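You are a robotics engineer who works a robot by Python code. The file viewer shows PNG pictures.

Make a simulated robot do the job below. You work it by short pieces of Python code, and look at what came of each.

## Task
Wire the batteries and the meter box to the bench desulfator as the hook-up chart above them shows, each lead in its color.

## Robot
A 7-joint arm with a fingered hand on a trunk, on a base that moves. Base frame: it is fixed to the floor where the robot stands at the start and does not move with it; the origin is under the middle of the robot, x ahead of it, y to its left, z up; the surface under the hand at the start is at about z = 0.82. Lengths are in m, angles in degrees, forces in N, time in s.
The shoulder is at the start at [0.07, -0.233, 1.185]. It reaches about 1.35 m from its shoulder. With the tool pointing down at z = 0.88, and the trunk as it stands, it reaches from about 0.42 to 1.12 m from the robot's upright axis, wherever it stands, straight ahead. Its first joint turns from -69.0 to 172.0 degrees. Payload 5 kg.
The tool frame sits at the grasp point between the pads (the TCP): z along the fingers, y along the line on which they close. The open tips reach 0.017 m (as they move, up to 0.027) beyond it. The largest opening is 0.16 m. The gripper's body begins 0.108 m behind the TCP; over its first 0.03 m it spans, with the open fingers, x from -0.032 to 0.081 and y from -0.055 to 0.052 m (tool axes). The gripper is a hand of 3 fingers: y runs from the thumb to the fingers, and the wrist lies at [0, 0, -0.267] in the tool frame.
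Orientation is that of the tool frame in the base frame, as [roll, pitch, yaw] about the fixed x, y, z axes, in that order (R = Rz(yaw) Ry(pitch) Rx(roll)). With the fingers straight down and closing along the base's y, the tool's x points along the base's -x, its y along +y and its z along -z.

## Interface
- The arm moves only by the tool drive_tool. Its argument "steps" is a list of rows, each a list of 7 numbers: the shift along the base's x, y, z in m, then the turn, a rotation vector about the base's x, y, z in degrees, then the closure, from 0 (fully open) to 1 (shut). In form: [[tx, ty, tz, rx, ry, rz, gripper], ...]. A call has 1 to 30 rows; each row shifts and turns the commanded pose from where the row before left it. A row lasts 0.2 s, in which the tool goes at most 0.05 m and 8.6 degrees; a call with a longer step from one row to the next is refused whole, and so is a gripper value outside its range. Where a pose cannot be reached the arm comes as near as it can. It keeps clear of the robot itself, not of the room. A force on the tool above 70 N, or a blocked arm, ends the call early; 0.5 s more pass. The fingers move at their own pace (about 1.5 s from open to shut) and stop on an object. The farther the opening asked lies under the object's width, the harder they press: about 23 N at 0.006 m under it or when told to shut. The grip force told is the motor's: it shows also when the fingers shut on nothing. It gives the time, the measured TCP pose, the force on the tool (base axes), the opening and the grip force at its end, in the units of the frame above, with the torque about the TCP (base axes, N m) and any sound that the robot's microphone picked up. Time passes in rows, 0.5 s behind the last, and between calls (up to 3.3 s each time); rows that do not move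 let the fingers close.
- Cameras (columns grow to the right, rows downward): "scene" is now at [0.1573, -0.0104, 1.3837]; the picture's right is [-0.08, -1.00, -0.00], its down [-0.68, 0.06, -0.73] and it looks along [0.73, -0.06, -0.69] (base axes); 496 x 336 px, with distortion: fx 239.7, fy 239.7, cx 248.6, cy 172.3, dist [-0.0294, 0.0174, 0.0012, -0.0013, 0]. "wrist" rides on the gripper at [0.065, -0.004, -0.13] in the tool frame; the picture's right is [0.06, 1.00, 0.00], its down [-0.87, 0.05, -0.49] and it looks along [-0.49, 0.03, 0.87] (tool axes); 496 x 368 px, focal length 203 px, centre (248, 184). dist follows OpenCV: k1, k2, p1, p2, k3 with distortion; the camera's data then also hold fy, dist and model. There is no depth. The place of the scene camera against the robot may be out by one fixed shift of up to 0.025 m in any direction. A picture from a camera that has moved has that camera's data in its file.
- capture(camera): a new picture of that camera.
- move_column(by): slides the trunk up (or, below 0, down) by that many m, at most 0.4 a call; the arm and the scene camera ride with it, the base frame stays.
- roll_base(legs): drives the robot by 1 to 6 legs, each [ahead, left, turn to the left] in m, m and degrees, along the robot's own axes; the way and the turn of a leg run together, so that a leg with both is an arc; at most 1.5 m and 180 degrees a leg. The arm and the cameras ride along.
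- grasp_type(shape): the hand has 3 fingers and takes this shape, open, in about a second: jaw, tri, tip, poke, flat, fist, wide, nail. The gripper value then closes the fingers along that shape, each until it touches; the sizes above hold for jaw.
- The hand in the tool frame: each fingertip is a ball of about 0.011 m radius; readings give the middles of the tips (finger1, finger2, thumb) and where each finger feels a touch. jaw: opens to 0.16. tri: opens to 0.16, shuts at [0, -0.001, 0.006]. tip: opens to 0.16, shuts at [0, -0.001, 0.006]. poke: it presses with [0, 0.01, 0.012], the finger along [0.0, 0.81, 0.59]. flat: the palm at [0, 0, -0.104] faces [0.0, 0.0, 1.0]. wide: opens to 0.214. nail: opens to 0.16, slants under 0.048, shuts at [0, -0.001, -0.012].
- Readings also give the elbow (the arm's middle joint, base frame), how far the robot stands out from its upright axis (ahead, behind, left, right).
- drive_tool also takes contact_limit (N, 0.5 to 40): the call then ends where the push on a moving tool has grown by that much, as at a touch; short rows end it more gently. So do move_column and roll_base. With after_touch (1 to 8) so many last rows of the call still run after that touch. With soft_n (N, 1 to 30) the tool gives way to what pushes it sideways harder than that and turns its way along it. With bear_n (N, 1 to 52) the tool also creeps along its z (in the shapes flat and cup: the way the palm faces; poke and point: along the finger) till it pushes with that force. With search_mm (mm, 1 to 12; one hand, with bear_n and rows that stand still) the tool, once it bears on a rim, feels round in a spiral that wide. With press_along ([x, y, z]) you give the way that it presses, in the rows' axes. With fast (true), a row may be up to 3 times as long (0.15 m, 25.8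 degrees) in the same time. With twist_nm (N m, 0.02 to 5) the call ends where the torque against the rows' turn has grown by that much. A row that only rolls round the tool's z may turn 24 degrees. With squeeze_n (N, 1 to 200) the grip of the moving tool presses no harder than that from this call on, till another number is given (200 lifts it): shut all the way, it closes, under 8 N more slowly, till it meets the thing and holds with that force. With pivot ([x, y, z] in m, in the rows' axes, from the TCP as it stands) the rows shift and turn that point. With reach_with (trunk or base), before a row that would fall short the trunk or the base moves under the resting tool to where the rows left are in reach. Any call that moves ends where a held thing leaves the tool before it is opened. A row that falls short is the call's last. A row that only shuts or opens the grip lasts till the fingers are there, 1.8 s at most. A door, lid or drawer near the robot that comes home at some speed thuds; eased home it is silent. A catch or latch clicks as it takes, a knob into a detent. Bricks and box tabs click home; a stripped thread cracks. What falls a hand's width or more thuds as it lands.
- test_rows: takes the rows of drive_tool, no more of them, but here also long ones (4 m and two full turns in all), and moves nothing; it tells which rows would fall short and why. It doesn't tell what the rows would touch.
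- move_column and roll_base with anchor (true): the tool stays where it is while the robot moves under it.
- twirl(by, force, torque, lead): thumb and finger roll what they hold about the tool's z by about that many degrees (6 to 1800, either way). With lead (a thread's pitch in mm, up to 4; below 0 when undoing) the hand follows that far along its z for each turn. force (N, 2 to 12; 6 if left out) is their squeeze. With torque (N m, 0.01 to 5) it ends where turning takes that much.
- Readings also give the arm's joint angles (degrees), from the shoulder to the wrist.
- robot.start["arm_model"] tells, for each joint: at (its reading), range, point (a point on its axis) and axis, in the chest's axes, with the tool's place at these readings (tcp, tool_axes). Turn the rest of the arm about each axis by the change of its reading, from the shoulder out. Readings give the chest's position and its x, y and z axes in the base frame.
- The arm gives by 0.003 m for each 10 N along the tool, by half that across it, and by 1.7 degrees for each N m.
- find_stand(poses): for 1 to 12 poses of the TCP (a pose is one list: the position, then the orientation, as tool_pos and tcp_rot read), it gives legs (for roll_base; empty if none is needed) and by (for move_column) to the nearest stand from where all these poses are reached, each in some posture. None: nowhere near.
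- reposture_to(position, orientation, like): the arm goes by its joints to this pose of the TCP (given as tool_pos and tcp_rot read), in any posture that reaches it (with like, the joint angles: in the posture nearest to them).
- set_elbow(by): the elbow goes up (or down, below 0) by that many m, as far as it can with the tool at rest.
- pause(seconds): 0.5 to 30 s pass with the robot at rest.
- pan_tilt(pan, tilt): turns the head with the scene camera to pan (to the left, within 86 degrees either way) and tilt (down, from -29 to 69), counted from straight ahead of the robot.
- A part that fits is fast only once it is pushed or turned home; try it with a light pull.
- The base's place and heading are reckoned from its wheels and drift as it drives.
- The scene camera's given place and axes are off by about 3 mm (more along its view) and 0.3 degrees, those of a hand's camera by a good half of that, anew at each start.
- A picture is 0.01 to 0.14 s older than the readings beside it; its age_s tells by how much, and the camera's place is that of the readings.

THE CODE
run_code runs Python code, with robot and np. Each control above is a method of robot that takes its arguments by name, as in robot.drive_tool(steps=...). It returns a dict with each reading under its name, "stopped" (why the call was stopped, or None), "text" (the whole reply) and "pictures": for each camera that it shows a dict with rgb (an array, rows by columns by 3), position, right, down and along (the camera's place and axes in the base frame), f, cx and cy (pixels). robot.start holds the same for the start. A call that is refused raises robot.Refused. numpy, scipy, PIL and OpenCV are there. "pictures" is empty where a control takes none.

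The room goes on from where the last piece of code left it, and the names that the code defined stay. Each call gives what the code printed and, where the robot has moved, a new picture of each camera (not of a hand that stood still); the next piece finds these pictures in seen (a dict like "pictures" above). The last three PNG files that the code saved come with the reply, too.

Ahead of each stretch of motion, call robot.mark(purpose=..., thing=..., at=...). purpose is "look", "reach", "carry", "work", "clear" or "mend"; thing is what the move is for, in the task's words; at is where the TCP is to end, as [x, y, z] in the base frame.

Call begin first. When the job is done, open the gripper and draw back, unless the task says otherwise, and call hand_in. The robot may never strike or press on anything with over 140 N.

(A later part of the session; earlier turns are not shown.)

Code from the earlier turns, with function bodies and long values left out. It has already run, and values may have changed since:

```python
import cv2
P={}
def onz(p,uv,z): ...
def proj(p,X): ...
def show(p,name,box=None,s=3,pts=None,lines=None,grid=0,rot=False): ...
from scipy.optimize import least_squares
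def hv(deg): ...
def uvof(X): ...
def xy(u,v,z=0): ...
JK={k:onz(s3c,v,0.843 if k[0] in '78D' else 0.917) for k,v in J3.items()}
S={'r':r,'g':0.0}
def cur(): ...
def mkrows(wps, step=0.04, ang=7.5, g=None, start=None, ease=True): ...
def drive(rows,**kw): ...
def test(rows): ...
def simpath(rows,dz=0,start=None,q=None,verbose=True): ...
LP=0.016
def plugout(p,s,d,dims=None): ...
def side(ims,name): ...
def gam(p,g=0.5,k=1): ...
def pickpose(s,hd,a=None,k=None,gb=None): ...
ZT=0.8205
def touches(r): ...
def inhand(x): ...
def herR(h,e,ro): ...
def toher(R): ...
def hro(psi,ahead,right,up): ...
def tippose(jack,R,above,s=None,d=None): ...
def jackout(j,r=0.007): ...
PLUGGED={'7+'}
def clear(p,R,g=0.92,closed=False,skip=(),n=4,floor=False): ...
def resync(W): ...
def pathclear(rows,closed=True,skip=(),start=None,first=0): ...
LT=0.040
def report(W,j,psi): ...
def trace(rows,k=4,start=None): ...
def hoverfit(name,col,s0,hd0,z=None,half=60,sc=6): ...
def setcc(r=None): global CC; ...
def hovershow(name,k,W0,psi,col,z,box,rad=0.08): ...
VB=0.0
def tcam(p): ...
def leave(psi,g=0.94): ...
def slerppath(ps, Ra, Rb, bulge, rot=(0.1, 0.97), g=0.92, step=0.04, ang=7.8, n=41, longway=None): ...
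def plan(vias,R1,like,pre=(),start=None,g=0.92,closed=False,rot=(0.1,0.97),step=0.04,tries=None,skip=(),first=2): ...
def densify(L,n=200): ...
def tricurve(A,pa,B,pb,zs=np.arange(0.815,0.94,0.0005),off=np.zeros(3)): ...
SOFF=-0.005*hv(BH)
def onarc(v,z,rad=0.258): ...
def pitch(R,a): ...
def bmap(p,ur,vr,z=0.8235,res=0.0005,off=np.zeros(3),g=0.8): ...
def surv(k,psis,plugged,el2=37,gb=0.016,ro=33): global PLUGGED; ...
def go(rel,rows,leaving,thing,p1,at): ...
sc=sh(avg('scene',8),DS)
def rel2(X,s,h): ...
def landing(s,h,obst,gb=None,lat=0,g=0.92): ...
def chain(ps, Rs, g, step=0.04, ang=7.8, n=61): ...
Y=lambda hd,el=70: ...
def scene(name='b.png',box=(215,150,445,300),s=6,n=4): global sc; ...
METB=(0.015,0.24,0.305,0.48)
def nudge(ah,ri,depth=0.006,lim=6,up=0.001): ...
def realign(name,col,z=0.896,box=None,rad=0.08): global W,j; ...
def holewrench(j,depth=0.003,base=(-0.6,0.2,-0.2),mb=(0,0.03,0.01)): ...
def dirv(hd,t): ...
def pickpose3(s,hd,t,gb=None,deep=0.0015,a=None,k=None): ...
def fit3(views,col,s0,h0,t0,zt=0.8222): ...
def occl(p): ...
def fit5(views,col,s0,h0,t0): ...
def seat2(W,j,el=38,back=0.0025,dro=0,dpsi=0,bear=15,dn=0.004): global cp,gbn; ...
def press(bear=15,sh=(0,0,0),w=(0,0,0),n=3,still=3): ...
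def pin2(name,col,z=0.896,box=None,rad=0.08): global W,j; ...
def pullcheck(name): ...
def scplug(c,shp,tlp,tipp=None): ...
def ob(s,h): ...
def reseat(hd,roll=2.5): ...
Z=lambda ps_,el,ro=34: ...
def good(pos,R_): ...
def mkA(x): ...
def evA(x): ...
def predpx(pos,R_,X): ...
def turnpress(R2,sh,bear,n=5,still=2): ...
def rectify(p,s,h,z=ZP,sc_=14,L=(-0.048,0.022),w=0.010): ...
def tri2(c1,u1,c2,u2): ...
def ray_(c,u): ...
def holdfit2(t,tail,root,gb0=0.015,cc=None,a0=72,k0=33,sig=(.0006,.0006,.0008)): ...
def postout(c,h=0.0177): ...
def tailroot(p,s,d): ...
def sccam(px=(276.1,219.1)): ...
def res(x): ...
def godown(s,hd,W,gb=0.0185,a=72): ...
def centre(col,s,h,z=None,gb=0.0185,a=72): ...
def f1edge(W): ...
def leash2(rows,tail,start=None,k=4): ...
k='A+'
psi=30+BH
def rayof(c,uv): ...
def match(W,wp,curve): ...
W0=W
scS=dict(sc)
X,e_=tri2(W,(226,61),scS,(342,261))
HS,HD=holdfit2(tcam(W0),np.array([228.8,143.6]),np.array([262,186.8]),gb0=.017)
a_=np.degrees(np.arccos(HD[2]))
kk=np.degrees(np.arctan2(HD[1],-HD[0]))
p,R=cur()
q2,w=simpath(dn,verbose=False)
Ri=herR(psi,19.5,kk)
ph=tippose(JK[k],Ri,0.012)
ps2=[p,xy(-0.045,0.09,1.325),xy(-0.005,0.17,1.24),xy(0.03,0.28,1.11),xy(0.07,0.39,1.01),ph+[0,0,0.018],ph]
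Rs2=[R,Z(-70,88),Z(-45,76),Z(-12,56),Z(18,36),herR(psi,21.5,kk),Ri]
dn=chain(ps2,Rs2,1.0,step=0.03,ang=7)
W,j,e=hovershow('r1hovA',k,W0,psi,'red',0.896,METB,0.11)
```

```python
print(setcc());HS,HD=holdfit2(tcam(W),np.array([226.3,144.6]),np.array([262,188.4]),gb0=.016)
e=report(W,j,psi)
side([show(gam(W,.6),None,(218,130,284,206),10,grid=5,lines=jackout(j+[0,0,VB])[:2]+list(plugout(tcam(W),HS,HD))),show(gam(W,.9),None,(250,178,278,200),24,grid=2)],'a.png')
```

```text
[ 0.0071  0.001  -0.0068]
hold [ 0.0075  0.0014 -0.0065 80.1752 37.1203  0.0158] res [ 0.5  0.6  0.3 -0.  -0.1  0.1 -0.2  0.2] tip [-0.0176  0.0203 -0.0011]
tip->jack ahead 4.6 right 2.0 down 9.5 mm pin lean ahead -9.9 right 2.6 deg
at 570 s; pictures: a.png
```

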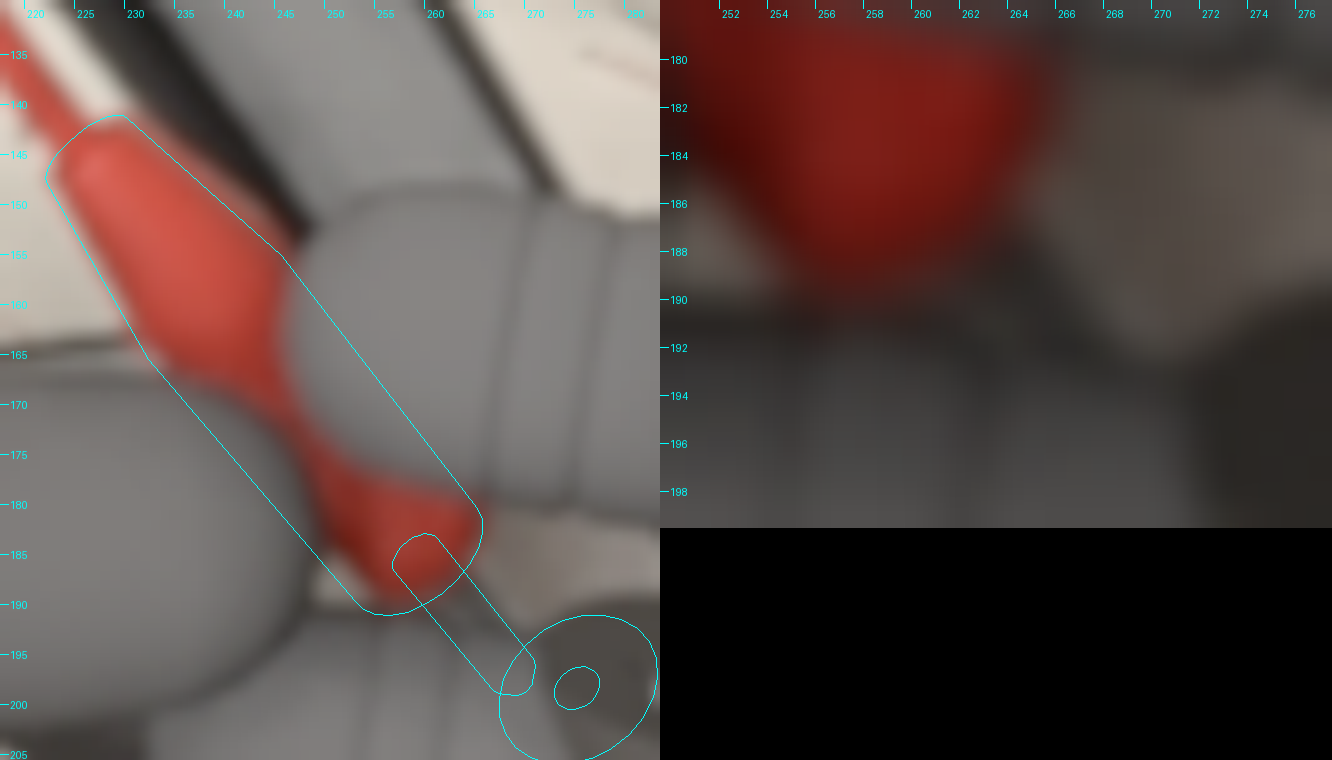

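```python
p,R=resync(W);R2=herR(psi,18.5,36.5);p2=tippose(j,R2,0.005)+hro(psi,-0.0003,0.0003,0)
print(clear(p2-[0,0,0.008],R2,closed=True,skip=(k,)))
robot.mark(purpose="work", thing="press the red plug into AMPS+", at=list(map(float,p2-[0,0,0.02])))
rows=mkrows([(p2,R2)],step=0.004,start=(p,R),ease=False)+[[0,0,-0.003,0,0,0,1.0]]+[[0,0,-0.001,0,0,0,1.0]]*7
r=drive(rows,contact_limit=6)
realign('r1f1','red',box=METB,rad=0.11);holewrench(j,base=(0.2,-0.2,0.5),mb=(-0.02,0.05,0))
```

```text
[('boxes', (0.0018, 'f2p')), ('A-', (0.0081, 'f1m')), ('FUO', (0.0124, 'f2p')), ('fuse', (0.0166, 'f2p'))]
pos [1.1297, 0.2448, 0.9407] rot [-119.8, -49.4, -55.7] F [-1.9, -1.4, 3.5] M [-0.06, 0.12, 0.01] open 0.0001 gf 4.7 q [73.1, 44.5, -127.2, 100.4, 40.0, -43.6, -153.5] STOP: stopped in row 5: the force on the tool changed by as much as was asked; the commanded pose now lies on the row's line, as far along as the tool got
    fingertips: [[0.015, 0.0101, -0.0106], [-0.0152, 0.004, -0.0146], [-0.0002, -0.0085, -0.0129]]
    touch: [[0.0097, 0.0039, -0.0054], [-0.0149, 0.0141, -0.0101], [0.0033, -0.0027, -0.0087]]
    joints allow a turn about the tool's z of: [360.0, -30.0]
    stopped in row 5: the force on the tool changed by as much as was asked; the commanded pose now lies on the row's line, as far along as the tool got
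align mm [ 0.37 -0.03 -0.  ] ncc 0.97 n 1668
tip->jack ahead 1.2 right -0.2 down 3.1 mm pin lean ahead -9.0 right 0.5 deg
(np.float64(4.9), 'f2d')
F [-2.1 -1.2  3. ] M at hole [ 0.022 -0.013  0.02 ]
at 572 s; pictures: scene, wrist, a.png
```

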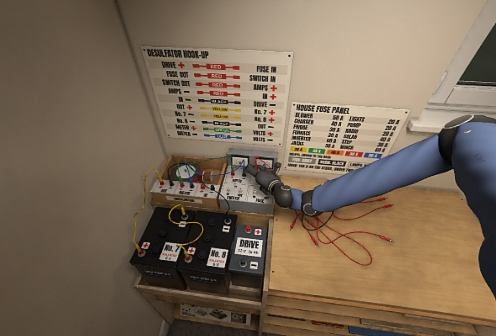

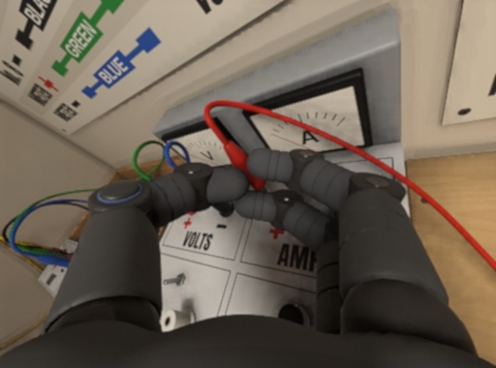

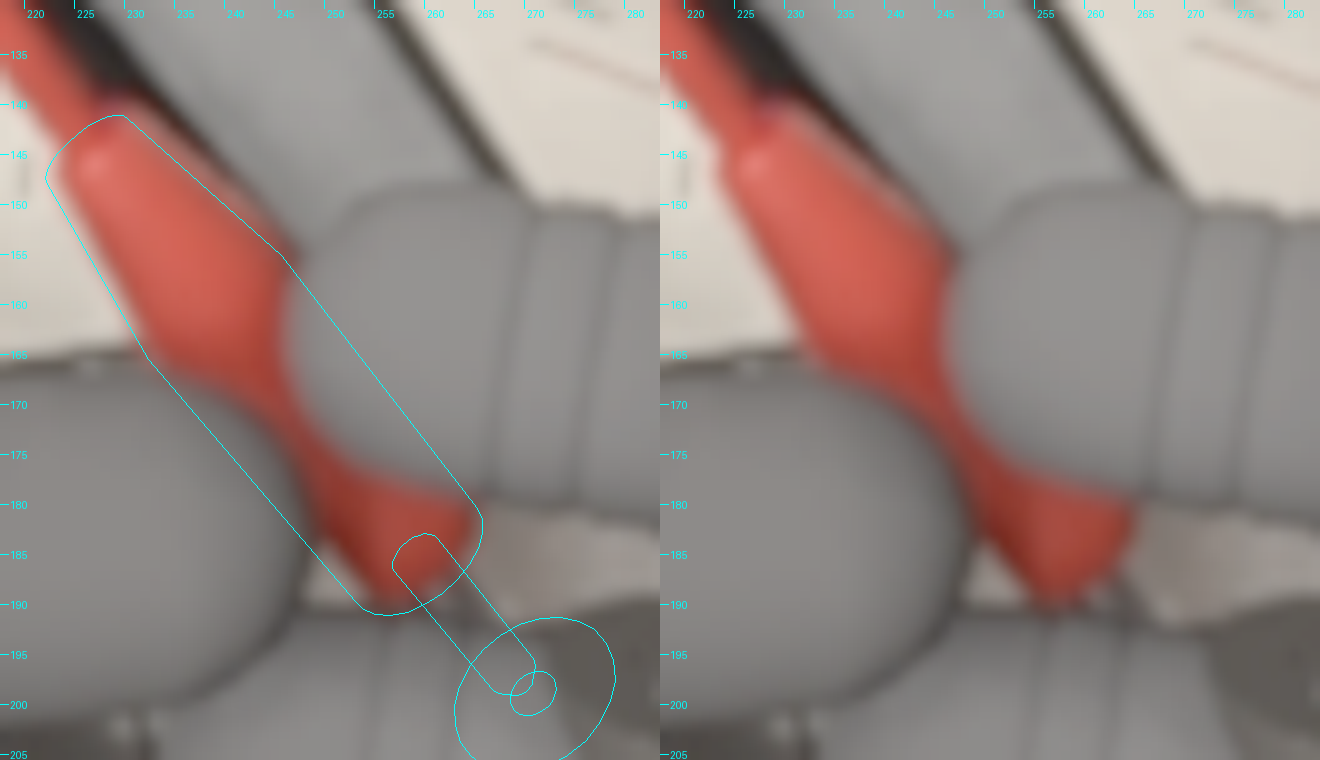

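```python
r=S['r'];p,R=resync(W)
for nm,t_ in zip(('f1','f2','th'),touches(r)):
    if t_ is not None:
        d=p+R@np.array(t_)-j;print(nm,'touch ahead %.1f right %.1f up %.1f'%(d@hv(psi)*1e3,d@hv(psi-90)*1e3,d[2]*1e3))
for nm,t_ in zip(('f1','f2','th'),r['fingertips']):
    d=p+R@np.array(t_)-j;print(nm,'centre ahead %.1f right %.1f up %.1f'%(d@hv(psi)*1e3,d@hv(psi-90)*1e3,d[2]*1e3))
print(p,r['tool_pos'],j)
side([show(gam(P['r1look'],.7),None,(218,132,272,198),9,grid=5),show(gam(P['r1hovA'],.7),None,(218,132,272,198),9,grid=5),show(gam(W,.7),None,(218,132,272,198),9,grid=5)],'a.png')
```

```text
f1 touch ahead 5.0 right 3.3 up 34.4
f2 touch ahead -7.8 right -3.2 up 11.5
th touch ahead 1.4 right -5.8 up 34.4
f1 centre ahead 0.2 right 11.4 up 36.6
f2 centre ahead -10.2 right -11.5 up 18.4
th centre ahead -2.3 right -12.6 up 36.3
[1.1301 0.2431 0.9412] [1.1297, 0.2448, 0.9407] [1.123  0.2361 0.9137]
at 572 s; pictures: a.png
```

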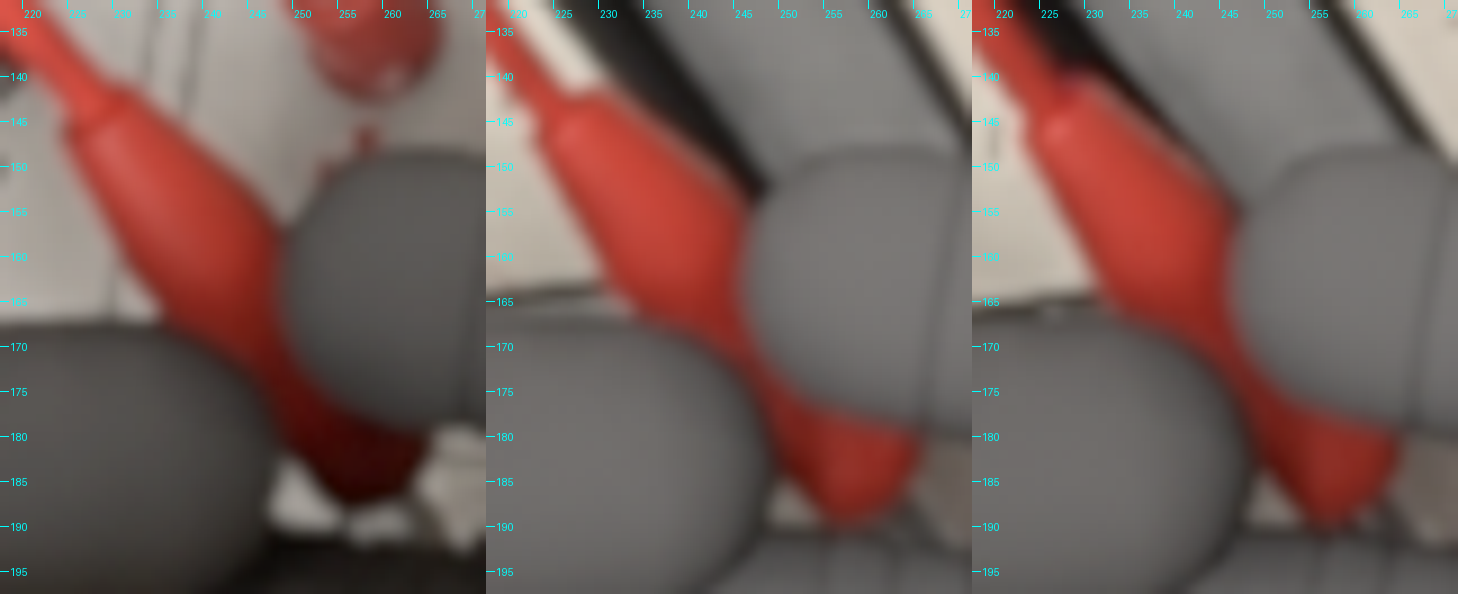

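```python
t=tcam(W);tt=[np.array(x) for x in touches(S['r'])];print(tt)
print('px of f2 touch',proj(t,tt[1]))
# reference: centres in the earlier, calibrated picture
HS0,HD0=holdfit2(tcam(P['r1look']),np.array([228.8,143.6]),np.array([262,186.8]),gb0=.017,cc=np.array([0.0076,0.0012,-0.0069]))
print('ref tail/shoulder px',proj(t,HS0-LT*HD0),proj(t,HS0))
def fit3(tail,sho,cc,usetouch):
    def res(x):
        s,d=inhand(x);v=tt[1]-s;dist=np.linalg.norm(v-(v@d)*d)
        return np.r_[(x[:3]-cc)/.0007,(x[5]-.016)/.004,(proj(t,s-LT*d)-tail)/.6,(proj(t,s)-sho)/.7,usetouch*(dist-0.002)/.001]
    f=least_squares(res,[*cc,85,35,.016],x_scale=[.001,.001,.001,1,1,.001]);s,d=inhand(f.x)
    tip=W['tp']+W['tR']@(s+LP*d);e=j-tip
    print(np.round(f.x,4),np.round(f.fun,1),'tip->jack ahead %.1f right %.1f down %.1f'%(e@hv(psi)*1e3,e@hv(psi-90)*1e3,-e[2]*1e3));return s,d
cc=np.array([0.0068,0.0008,-0.0069])
s1,d1=fit3(np.array([227,142.75]),np.array([260,185.7]),cc,0)
s2,d2=fit3(np.array([227,142.75]),np.array([260,185.7]),cc,1)
side([show(gam(W,.7),None,(218,132,278,204),9,grid=5,lines=list(plugout(t,s1,d1))),show(gam(W,.7),None,(218,132,278,204),9,grid=5,lines=list(plugout(t,s2,d2)))],'a.png')
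```

```text
[array([ 0.0097,  0.0039, -0.0054]), array([-0.0149,  0.0141, -0.0101]), array([ 0.0033, -0.0027, -0.0087])]
px of f2 touch [262.8783 201.3781]
hold [ 0.0083  0.002  -0.0064 75.4417 34.5238  0.0156] res [ 1.2  1.4  0.7 -0.4 -0.3  0.2 -0.4  0.3] tip [-0.0169  0.0193  0.0016]
ref tail/shoulder px [228.6926 143.6874] [258.8948 183.0847]
[ 0.0075  0.0017 -0.0066 84.9866 36.7615  0.0156] [ 1.   1.3  0.4 -0.1 -0.3  0.2 -0.6  0.5  0. ] tip->jack ahead 3.9 right -0.3 down 3.7
[ 0.0073  0.0015 -0.007  89.4304 36.8513  0.0156] [ 0.8  1.  -0.1 -0.1 -0.6 -0.8 -0.7  2.4  2.7] tip->jack ahead 6.6 right -0.1 down 4.4
at 572 s; pictures: a.png
```

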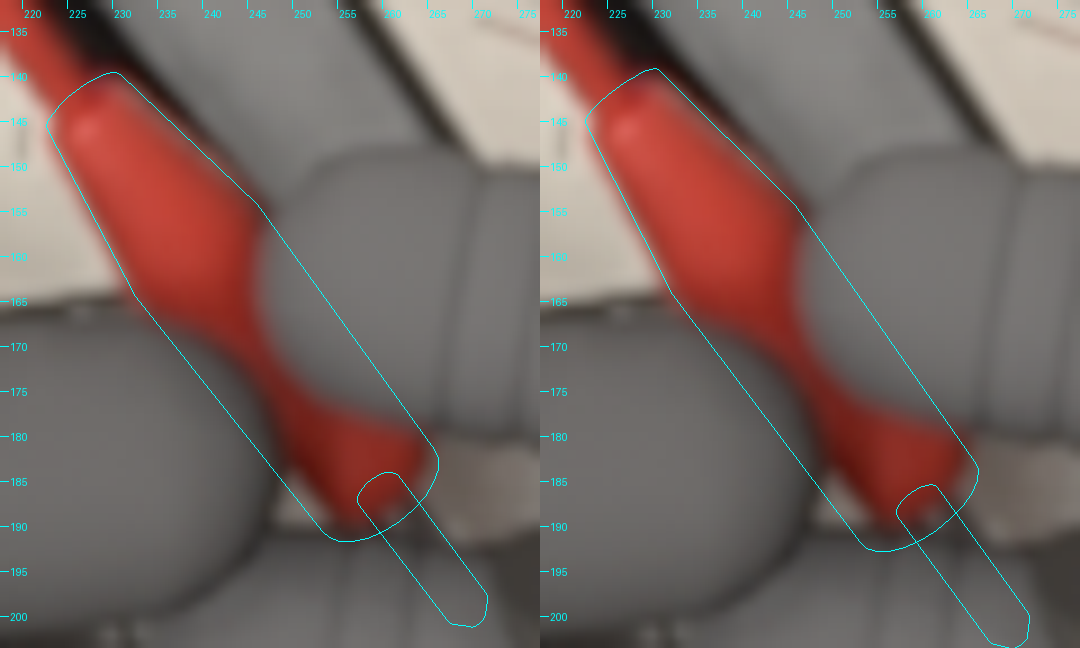

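```python
A=P['r1hovA']['rgb'].astype('f4');B=P['r1f1']['rgb'].astype('f4')
def shiftof(A,B,box,ch):
    x0,y0,x1,y1=box;f=lambda I:cv2.GaussianBlur(ch(I),(0,0),0.8)
    a,b=f(A),f(B);best=None
    for dx in np.arange(-2.5,2.6,.25):
        for dy in np.arange(-2.5,2.6,.25):
            M=np.float32([[1,0,-dx],[0,1,-dy]]);bb=cv2.warpAffine(b,M,(496,368))[y0:y1,x0:x1];c_=np.corrcoef(a[y0:y1,x0:x1].ravel(),bb.ravel())[0,1]
            if best is None or c_>best[0]:best=(round(c_,3),dx,dy)
    return best
import cv2
gr=lambda I:I.mean(2);rd=lambda I:(I[...,0]-I[...,1])/(I.sum(2)+30)
print('tail',shiftof(A,B,(220,138,240,158),rd),'shoulder',shiftof(A,B,(253,181,268,194),rd))
print('f2 knuckle',shiftof(A,B,(268,192,300,225),gr),'f2 mid',shiftof(A,B,(295,205,330,240),gr),'f2 prox',shiftof(A,B,(318,240,340,300),gr),'f1',shiftof(A,B,(262,152,300,178),gr),'thumb',shiftof(A,B,(195,172,240,196),gr))
side([show(gam(P['r1hovA'],.45),None,(215,170,345,270),5,grid=10),show(gam(P['r1f1'],.45),None,(215,170,345,270),5,grid=10)],'a.png')
```

```text
tail (np.float64(0.935), np.float64(-0.75), np.float64(-2.5)) shoulder (np.float64(0.998), np.float64(-0.5), np.float64(0.0))
f2 knuckle (np.float64(0.993), np.float64(0.75), np.float64(0.25)) f2 mid (np.float64(0.943), np.float64(0.0), np.float64(-0.75)) f2 prox (np.float64(0.981), np.float64(0.5), np.float64(0.25)) f1 (np.float64(0.998), np.float64(0.25), np.float64(0.0)) thumb (np.float64(0.999), np.float64(-1.0), np.float64(-0.25))
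at 572 s; pictures: a.png
```

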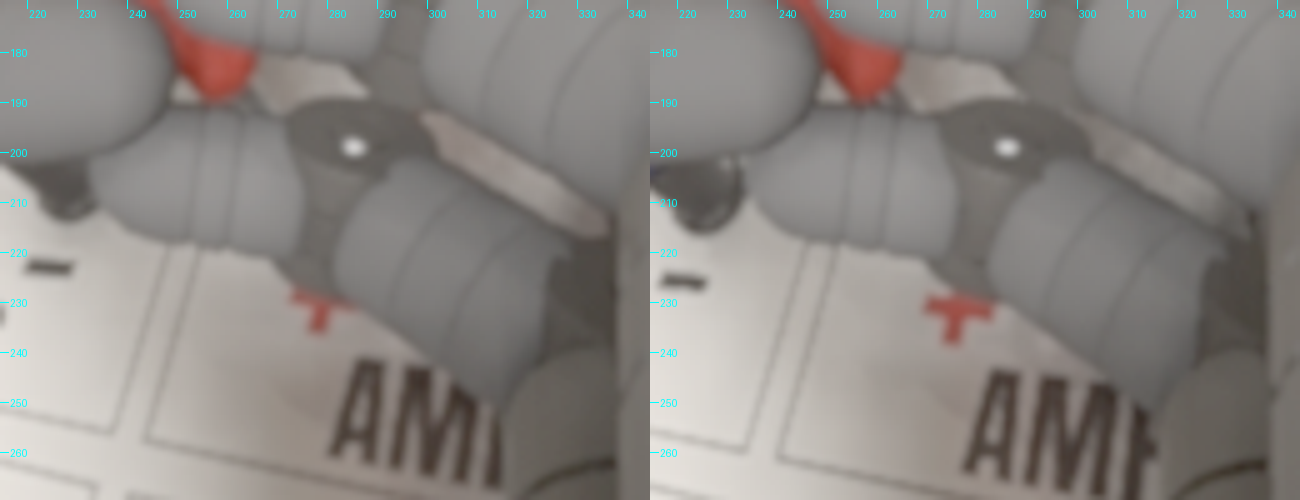

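```python
press(5,sh=hro(psi,-0.006,0.0005,0),n=6,still=2)
realign('r1f2','red',box=METB,rad=0.11);holewrench(j,base=(0.2,-0.2,0.5),mb=(-0.02,0.05,0))
```

```text
pos [1.125, 0.243, 0.9368] rot [-119.3, -49.4, -55.9] F [0.0, 0.6, 1.4] M [-0.04, 0.0, -0.04] open 0.0001 gf 8.6 q [72.5, 44.5, -127.5, 100.4, 41.3, -43.4, -154.3] STOP: None
    mean force: [0.7, 0.2, 2.15]
    fingertips: [[0.015, 0.0101, -0.0106], [-0.0152, 0.0033, -0.0124], [-0.0002, -0.0085, -0.0129]]
    touch: [[0.011, 0.0035, -0.0044], -, [0.0037, -0.0026, -0.0059]]
    joints allow a turn about the tool's z of: [360.0, -30.0]
align mm [ 0.48  0.21 -0.  ] ncc 0.97 n 1508
tip->jack ahead 5.7 right -0.9 down -0.8 mm pin lean ahead -8.7 right 0.4 deg
(np.float64(4.9), 'f2d')
F [-0.2  0.8  0.9] M at hole [-0.035 -0.057 -0.037]
at 574 s; pictures: scene, wrist, a.png
```

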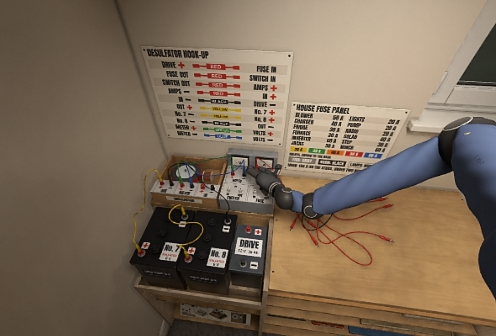

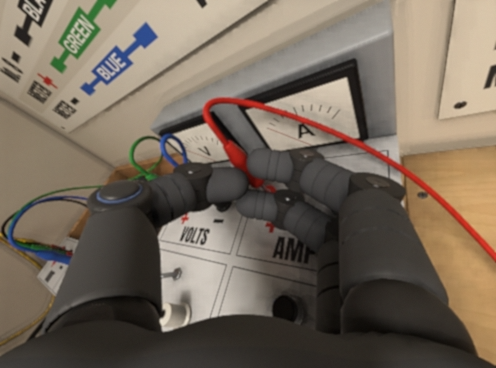

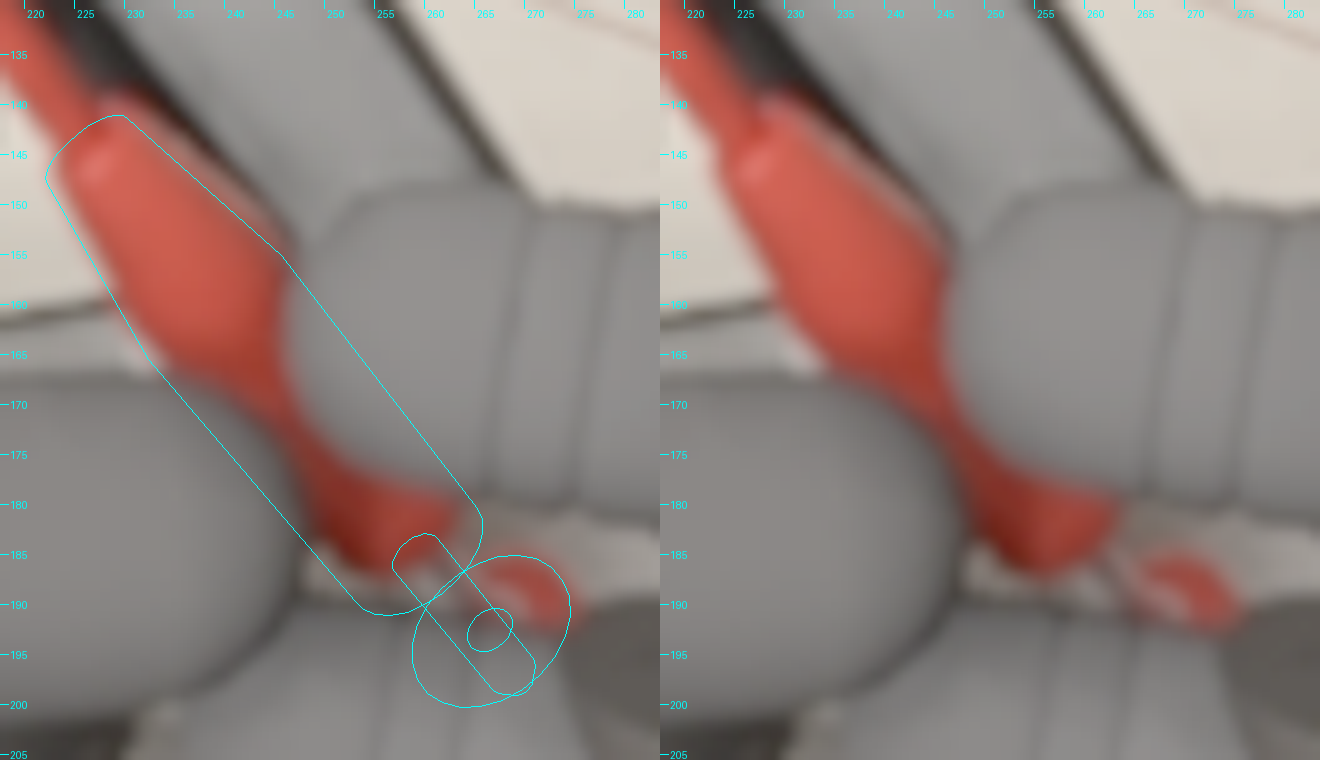

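```python
print(setcc());HS,HD=holdfit2(tcam(W),np.array([227,142.3]),np.array([259.5,185.3]),gb0=.015);e=report(W,j,psi)
press(7,sh=hro(psi,-0.0005,0,0),n=2,still=2)
realign('r1f3','red',box=METB,rad=0.11);holewrench(j,base=(0.2,-0.2,0.5),mb=(-0.02,0.05,0))
```

```text
[ 0.0077  0.0006 -0.0058]
hold [ 0.0081  0.0011 -0.0055 73.6347 33.4491  0.0143] res [ 0.7  0.8  0.4 -0.2 -0.2  0.1 -0.3  0.2] tip [-0.0162  0.0172  0.0031]
tip->jack ahead 0.9 right 0.8 down 0.6 mm pin lean ahead -2.2 right -3.1 deg
pos [1.1254, 0.2437, 0.9352] rot [-119.2, -49.4, -56.0] F [1.0, 0.2, 4.2] M [0.0, -0.04, 0.01] open 0.0001 gf 19.0 q [72.3, 44.4, -127.5, 100.1, 41.6, -43.2, -154.4] STOP: None
    mean force: [1.16, 0.11, 4.64]
    fingertips: [[0.015, 0.0101, -0.0106], [-0.0143, 0.0029, -0.0129], [-0.0002, -0.0085, -0.0129]]
    touch: [[0.01, 0.0044, -0.0049], -, [0.0043, -0.0028, -0.0062]]
    joints allow a turn about the tool's z of: [360.0, -30.0]
align mm [ 1.09  0.66 -0.  ] ncc 0.92 n 1446
tip->jack ahead 0.9 right 1.2 down -1.5 mm pin lean ahead -2.1 right -3.2 deg
(np.float64(3.5), 'f2d')
F [0.8 0.4 3.7] M at hole [ 0.036 -0.077  0.005]
at 575 s; pictures: scene, wrist, a.png
```

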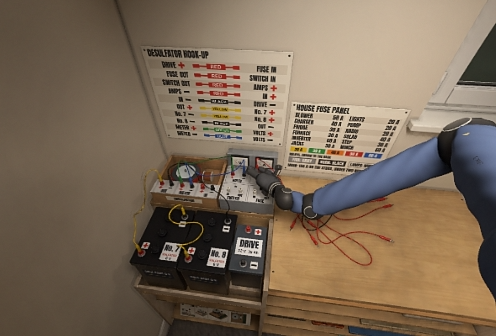

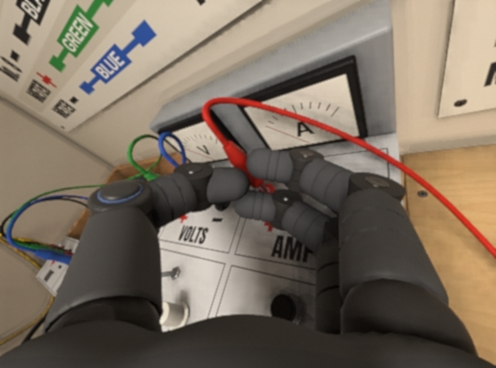

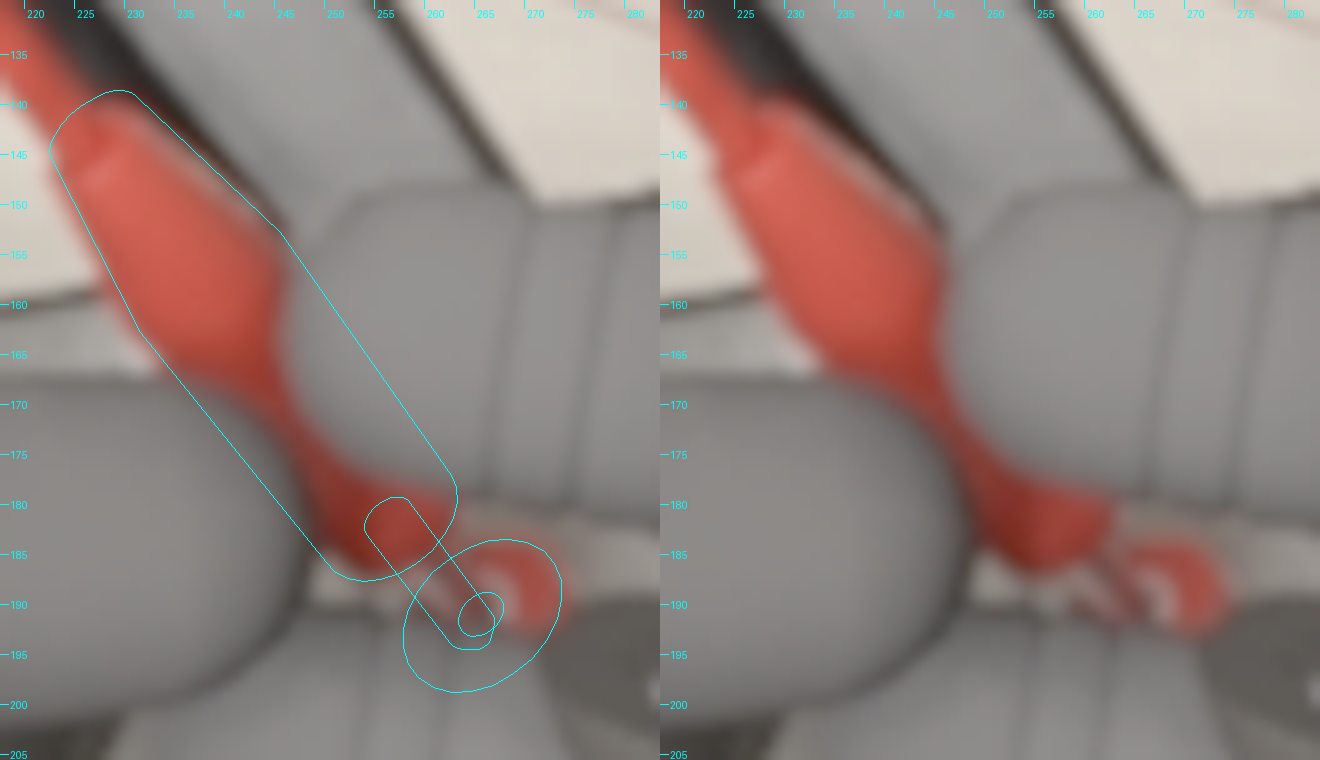

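```python
jj=j+hro(psi,-0.0003,-0.0008,0)
ok=seat2(W,jj,el=40,back=0.0025,dro=-2);print('snap',ok)
pin2('r1s1','red',box=METB,rad=0.11)
```

```text
pinch->jack ahead -0.5 right -1.3, to go 14.4
pos [1.1223, 0.2422, 0.9297] rot [-145.3, -39.3, -37.0] F [7.5, 1.5, 5.7] M [-0.01, -0.21, 0.07] open 0.0001 gf 21.9 q [79.9, 46.7, -119.1, 103.9, -6.1, -43.1, -127.6] STOP: None
    fingertips: [[0.0147, 0.0098, -0.0099], [-0.0143, 0.0029, -0.0129], [0.0, -0.0094, -0.0119]]
    touch: [[0.011, 0.0044, -0.0044], -, [0.0043, -0.004, -0.0047]]
    joints allow a turn about the tool's z of: [360.0, -60.0]
F [8.1 1.3 5.9] M at hole [-0.007 -0.08   0.021]
pos [1.1212, 0.2426, 0.9253] rot [-145.6, -39.2, -37.0] F [3.1, -0.5, 10.7] M [-0.04, -0.13, 0.05] open 0.0001 gf 21.9 q [79.6, 46.5, -119.1, 103.5, -6.1, -43.1, -127.5] STOP: None
    mean force: [4.96, -0.08, 9.99]
    fingertips: [[0.0153, 0.0104, -0.0101], [-0.0143, 0.0029, -0.0129], [0.0004, -0.0096, -0.0131]]
    touch: [[0.0109, 0.0042, -0.0056], -, [0.0039, -0.0033, -0.0061]]
    joints allow a turn about the tool's z of: [360.0, -60.0]
snap False
align mm [ 1.06 -0.1  -0.  ] ncc 0.90 n 1547
pinch rel jack mm: ahead -1.7 right -0.4 up 20.2 (np.float64(7.9), 'f2d')
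F [ 3.7 -0.7 10.9] M at hole [ 0.042 -0.079  0.017]
at 578 s; pictures: scene, wrist, a.png
```

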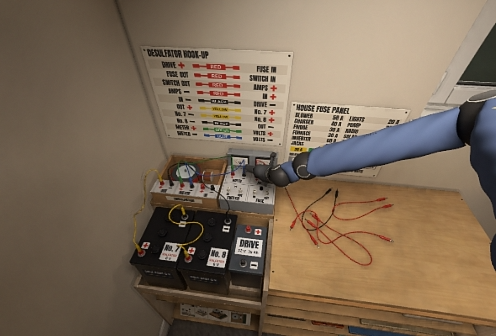

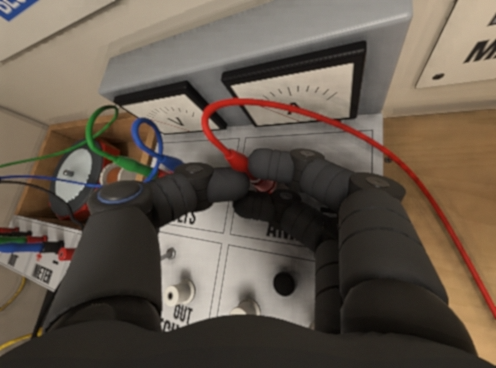

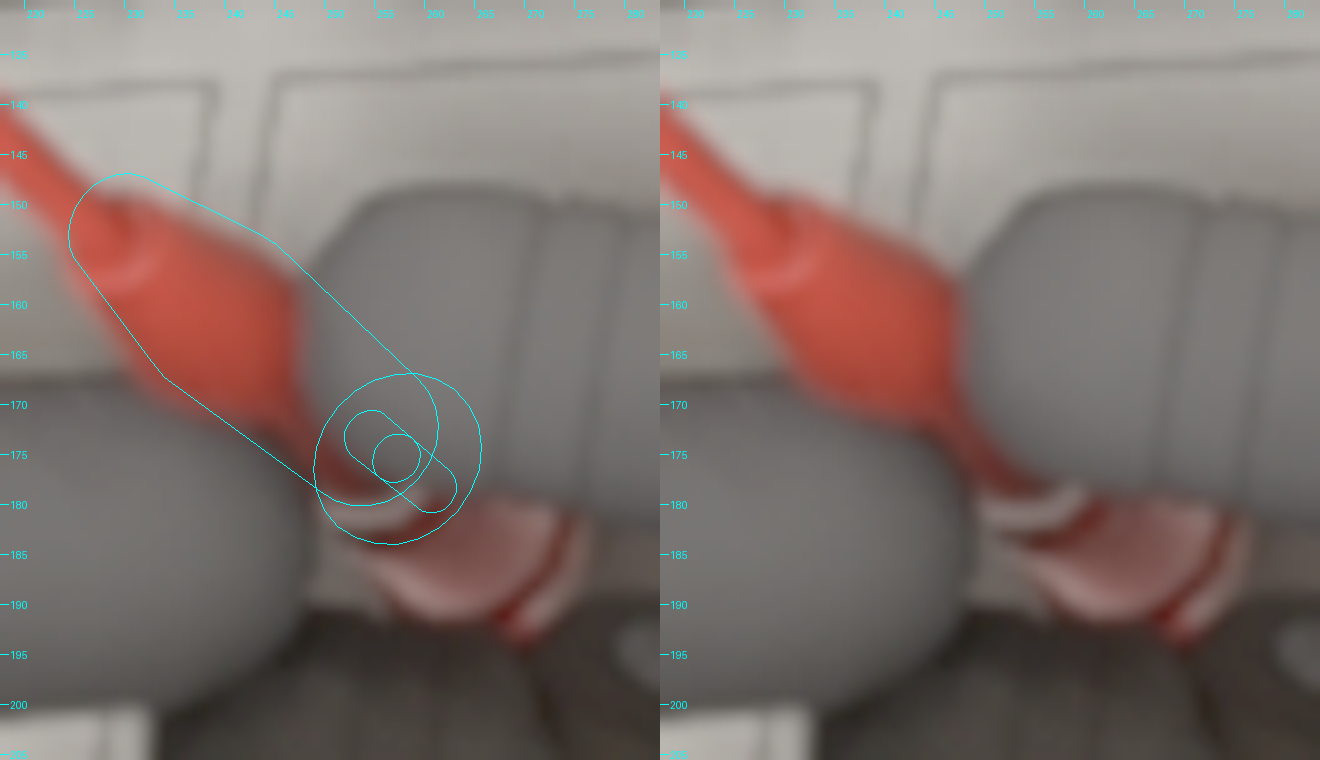

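```python
ok=press(15,sh=hro(psi,-0.0004,0,0),w=(0.8,-2.0,0));print('snap',ok)
pin2('r1s2','red',box=METB,rad=0.11)
```

```text
pos [1.1195, 0.2422, 0.9212] rot [-143.2, -40.6, -38.4] F [4.8, 0.0, 14.2] M [-0.01, -0.12, 0.03] open 0.0001 gf 22.0 q [78.6, 46.7, -120.1, 103.4, -0.5, -43.6, -130.9] STOP: None
    mean force: [5.35, -0.39, 12.42]
    fingertips: [[0.0153, 0.0104, -0.0101], [-0.0143, 0.0029, -0.0129], [0.0004, -0.0096, -0.0131]]
    touch: [[0.0111, 0.0043, -0.0055], -, [0.0037, -0.0049, -0.0056]]
    joints allow a turn about the tool's z of: [360.0, -60.0]
    heard: snap
snap True
align mm [0. 0. 0.] ncc 0.82 n 1569
pinch rel jack mm: ahead -2.6 right -0.1 up 16.1 (np.float64(6.2), 'f2d')
F [ 5.4 -0.2 14.4] M at hole [ 0.08  -0.048 -0.012]
at 579 s; pictures: scene, wrist, a.png
```

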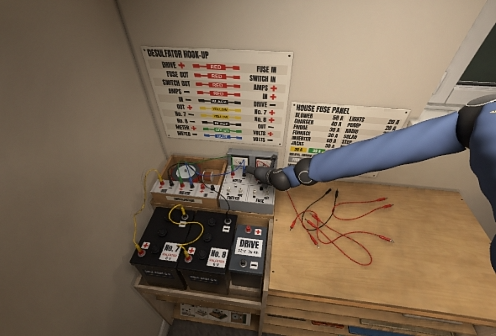

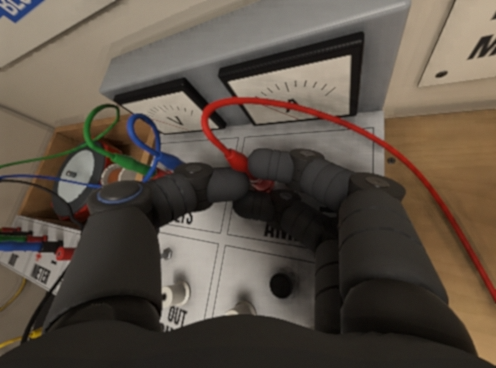

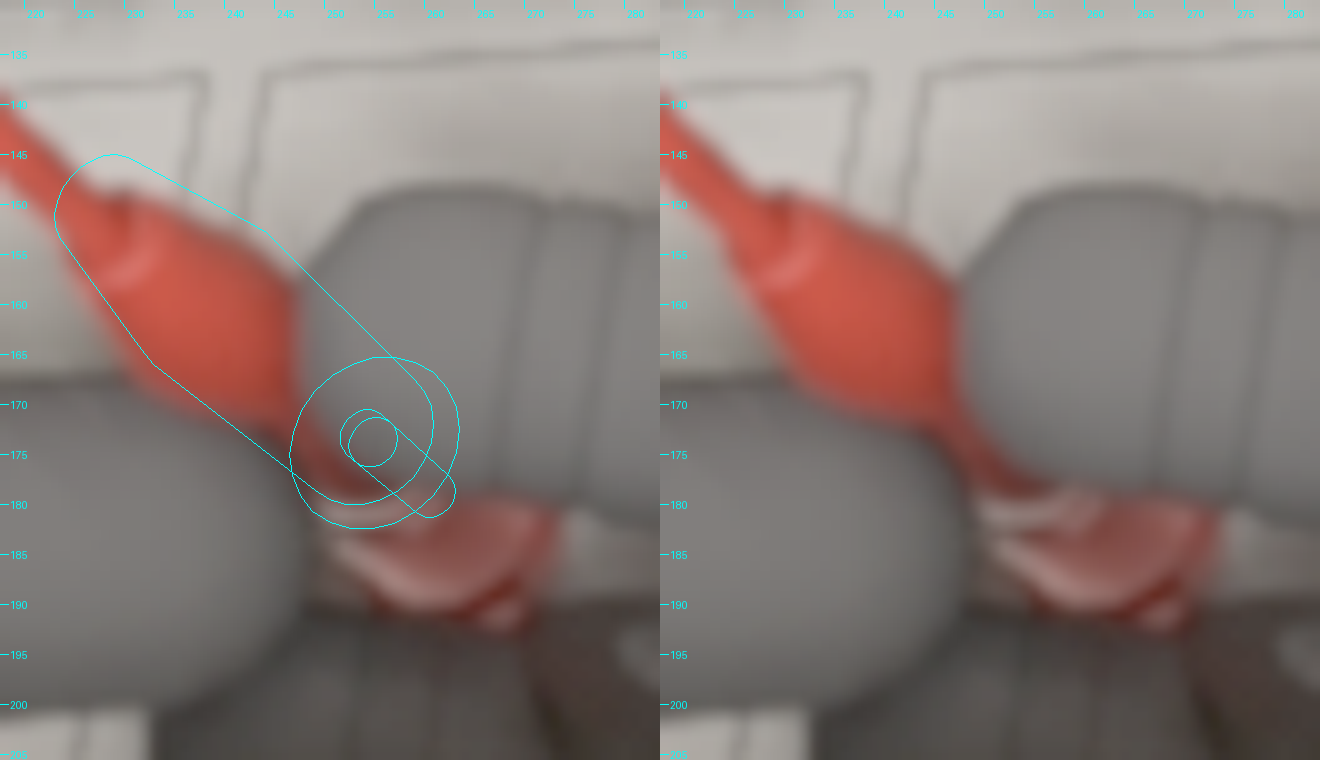

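```python
pullcheck('AMPS+');PLUGGED.add('A+')
scene('b.png',(270,180,360,270),11,10)
```

```text
pull: F0 1.1 rose 1.6 mm F [4.2, -0.5, 0.9] [] stopped in row 4: 
noise 0.7065731309608854
at 582 s; pictures: scene, wrist, b.png
```

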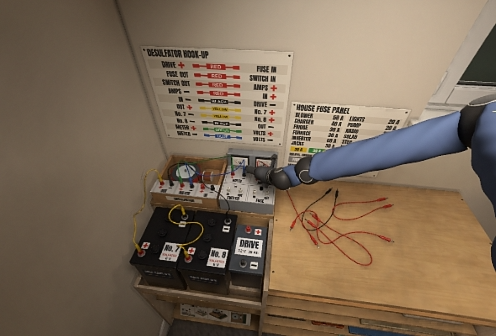

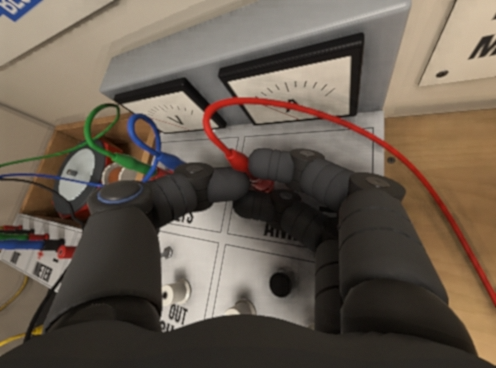

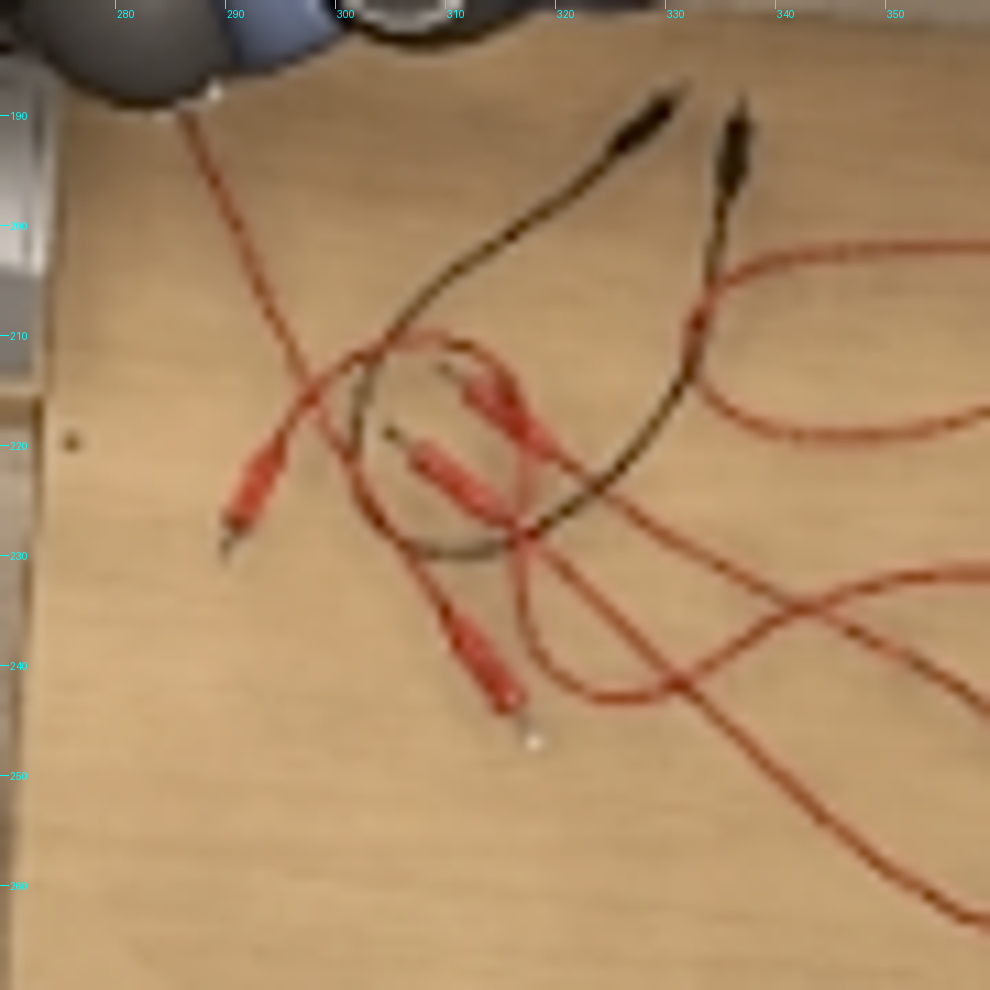

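```python
sa,ha=scplug(sc,(315.8,243.8),(310,235),(318,247))
pp,Rp=pickpose(sa,ha,a=70);ph=pp+[0,0,0.04]
p,R=cur();p1=p+hro(toher(R)[0],-0.016,0,0.024)
rel=[[0,0,0,0,0,0,0.955]]+mkrows([(p1,R,0.955)],step=0.012,ease=False)
vias=[p1+hro(toher(R)[0],-0.04,-0.005,0.04),xy(-0.03,0.25,1.0),ph+[0,0,0.05],ph]
rows=plan(vias,Rp,[75,55,-122,120,-65,-35,-95],pre=rel,start=(p1,R))
trace(rows,3,(p1,R))
r=go(rel,rows,"red plug in AMPS+","red lead's second plug (for SWITCH OUT)",p1,ph)
W,s,h=hoverfit('r1bhov','red',sa,ha)
```

```text
[-0.16   0.188  0.826] hd -150 len 41
bulge [0 0 0] rows 14 q [  87.   47. -125.  103.  -69.    4. -100.] err 0.000 margin 14 clear 59
18 every row is in reach
fingertips at the last pose, as now bent (base frame): [[0.807, 0.074, 0.871], [0.786, 0.096, 0.881], [0.803, 0.099, 0.874]]
   2 [0.06 0.37 0.99] head 35 el 44 roll 36
   5 [-0.01  0.28  1.  ] head 45 el 61 roll 42
   8 [-0.08  0.22  0.98] head 72 el 81 roll 70
   11 [-0.15  0.19  0.92] head -157 el 77 roll -154
   13 [-0.15  0.19  0.86] head -150 el 70 roll -144
pos [1.1014, 0.241, 0.9461] rot [-143.5, -40.0, -37.7] F [0.2, -0.4, -1.2] M [0.05, 0.03, 0.05] open 0.0064 gf 0.0 q [79.9, 49.0, -119.2, 107.4, -3.1, -44.6, -130.3] STOP: None
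    fingertips: [[0.0151, 0.0141, -0.012], [-0.0148, 0.013, -0.011], [0.0003, -0.0169, -0.0132]]
    joints allow a turn about the tool's z of: [360.0, -60.0]
pos [0.7953, 0.0902, 0.8637] rot [168.0, 16.0, -26.9] F [0.0, -0.1, 0.3] M [-0.01, 0.02, 0.01] open 0.0114 gf 0.1 q [89.7, 46.5, -127.4, 104.4, -67.5, 4.7, -99.2] STOP: None
    fingertips: [[0.0143, 0.0163, -0.012], [-0.0148, 0.0175, -0.0113], [0.0008, -0.0175, -0.0131]]
    joints allow a turn about the tool's z of: [270.0, -70.0]
fit [0.7863 0.078  0.8255] [-0.164  0.186  0.826] hd -167.6 (bench -148.3) e 0.113
at 588 s; pictures: scene, wrist, a.png
```

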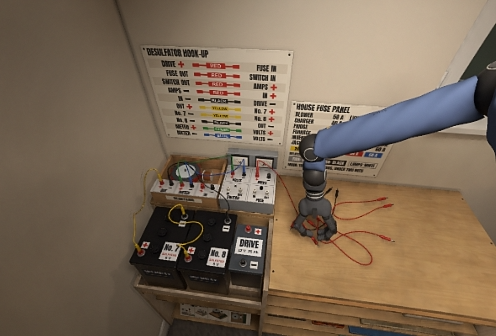

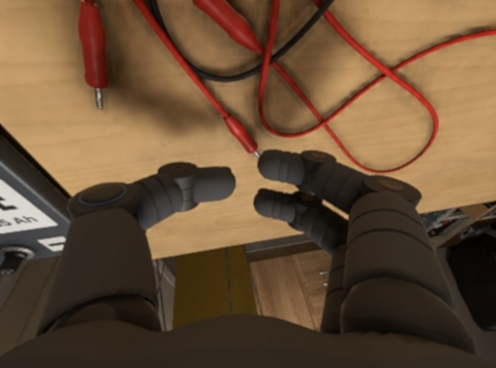

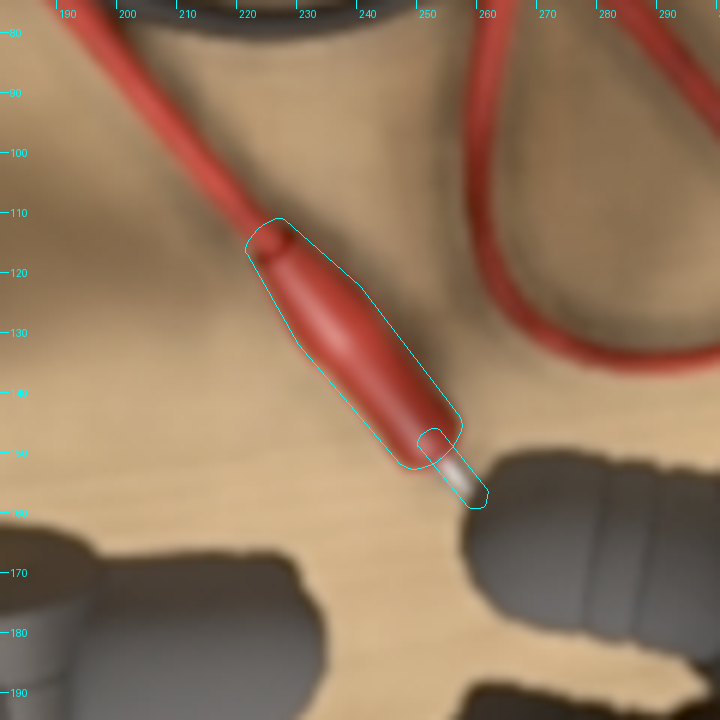

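```python
cpx=[(262,85),(260,105),(262,120),(270,130),(285,134.5),(300,134)]
cw=[onz(W,c_,ZT+0.003) for c_ in cpx]
print([( round((c_-s)@hv(h)*1e3),round((c_-s)@hv(h+90)*1e3)) for c_ in cw])
obs=[(cw[i],cw[i+1],0.002) for i in range(len(cw)-1)]
for g_ in (0.92,0.935):
  for lat in (0,-0.002):
    print(g_,lat,landing(s,h,obs,lat=lat,g=g_))
pp,Rp=pickpose(s,h,a=70,gb=.018)
for t_ in S['r']['fingertips']:
    d=pp+Rp@np.array(t_)-s;print(round(d@hv(h)*1e3),round(d@hv(h+90)*1e3),round(d[2]*1e3))
```

```text
[(-40, 34), (-29, 25), (-17, 20), (-4, 21), (9, 30), (17, 41)]
0.92 0 [(np.float64(6.6), 'f1d'), (np.float64(-1.7), 'f1d'), (np.float64(-2.1), 'f1d'), (np.float64(1.6), 'f1d'), (np.float64(11.9), 'f1d')]
0.92 -0.002 [(np.float64(7.3), 'f1d'), (np.float64(-1.3), 'f1d'), (np.float64(-1.7), 'f1d'), (np.float64(2.0), 'f1d'), (np.float64(12.3), 'f1d')]
0.935 0 [(np.float64(6.3), 'f1d'), (np.float64(-2.0), 'f1d'), (np.float64(-2.2), 'f1d'), (np.float64(2.0), 'f1d'), (np.float64(12.4), 'f1d')]
0.935 -0.002 [(np.float64(7.1), 'f1d'), (np.float64(-1.4), 'f1d'), (np.float64(-1.5), 'f1d'), (np.float64(2.6), 'f1d'), (np.float64(12.6), 'f1d')]
-14 17 8
9 1 16
-23 -18 6
at 588 s; pictures: none, as the robot has not moved
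```

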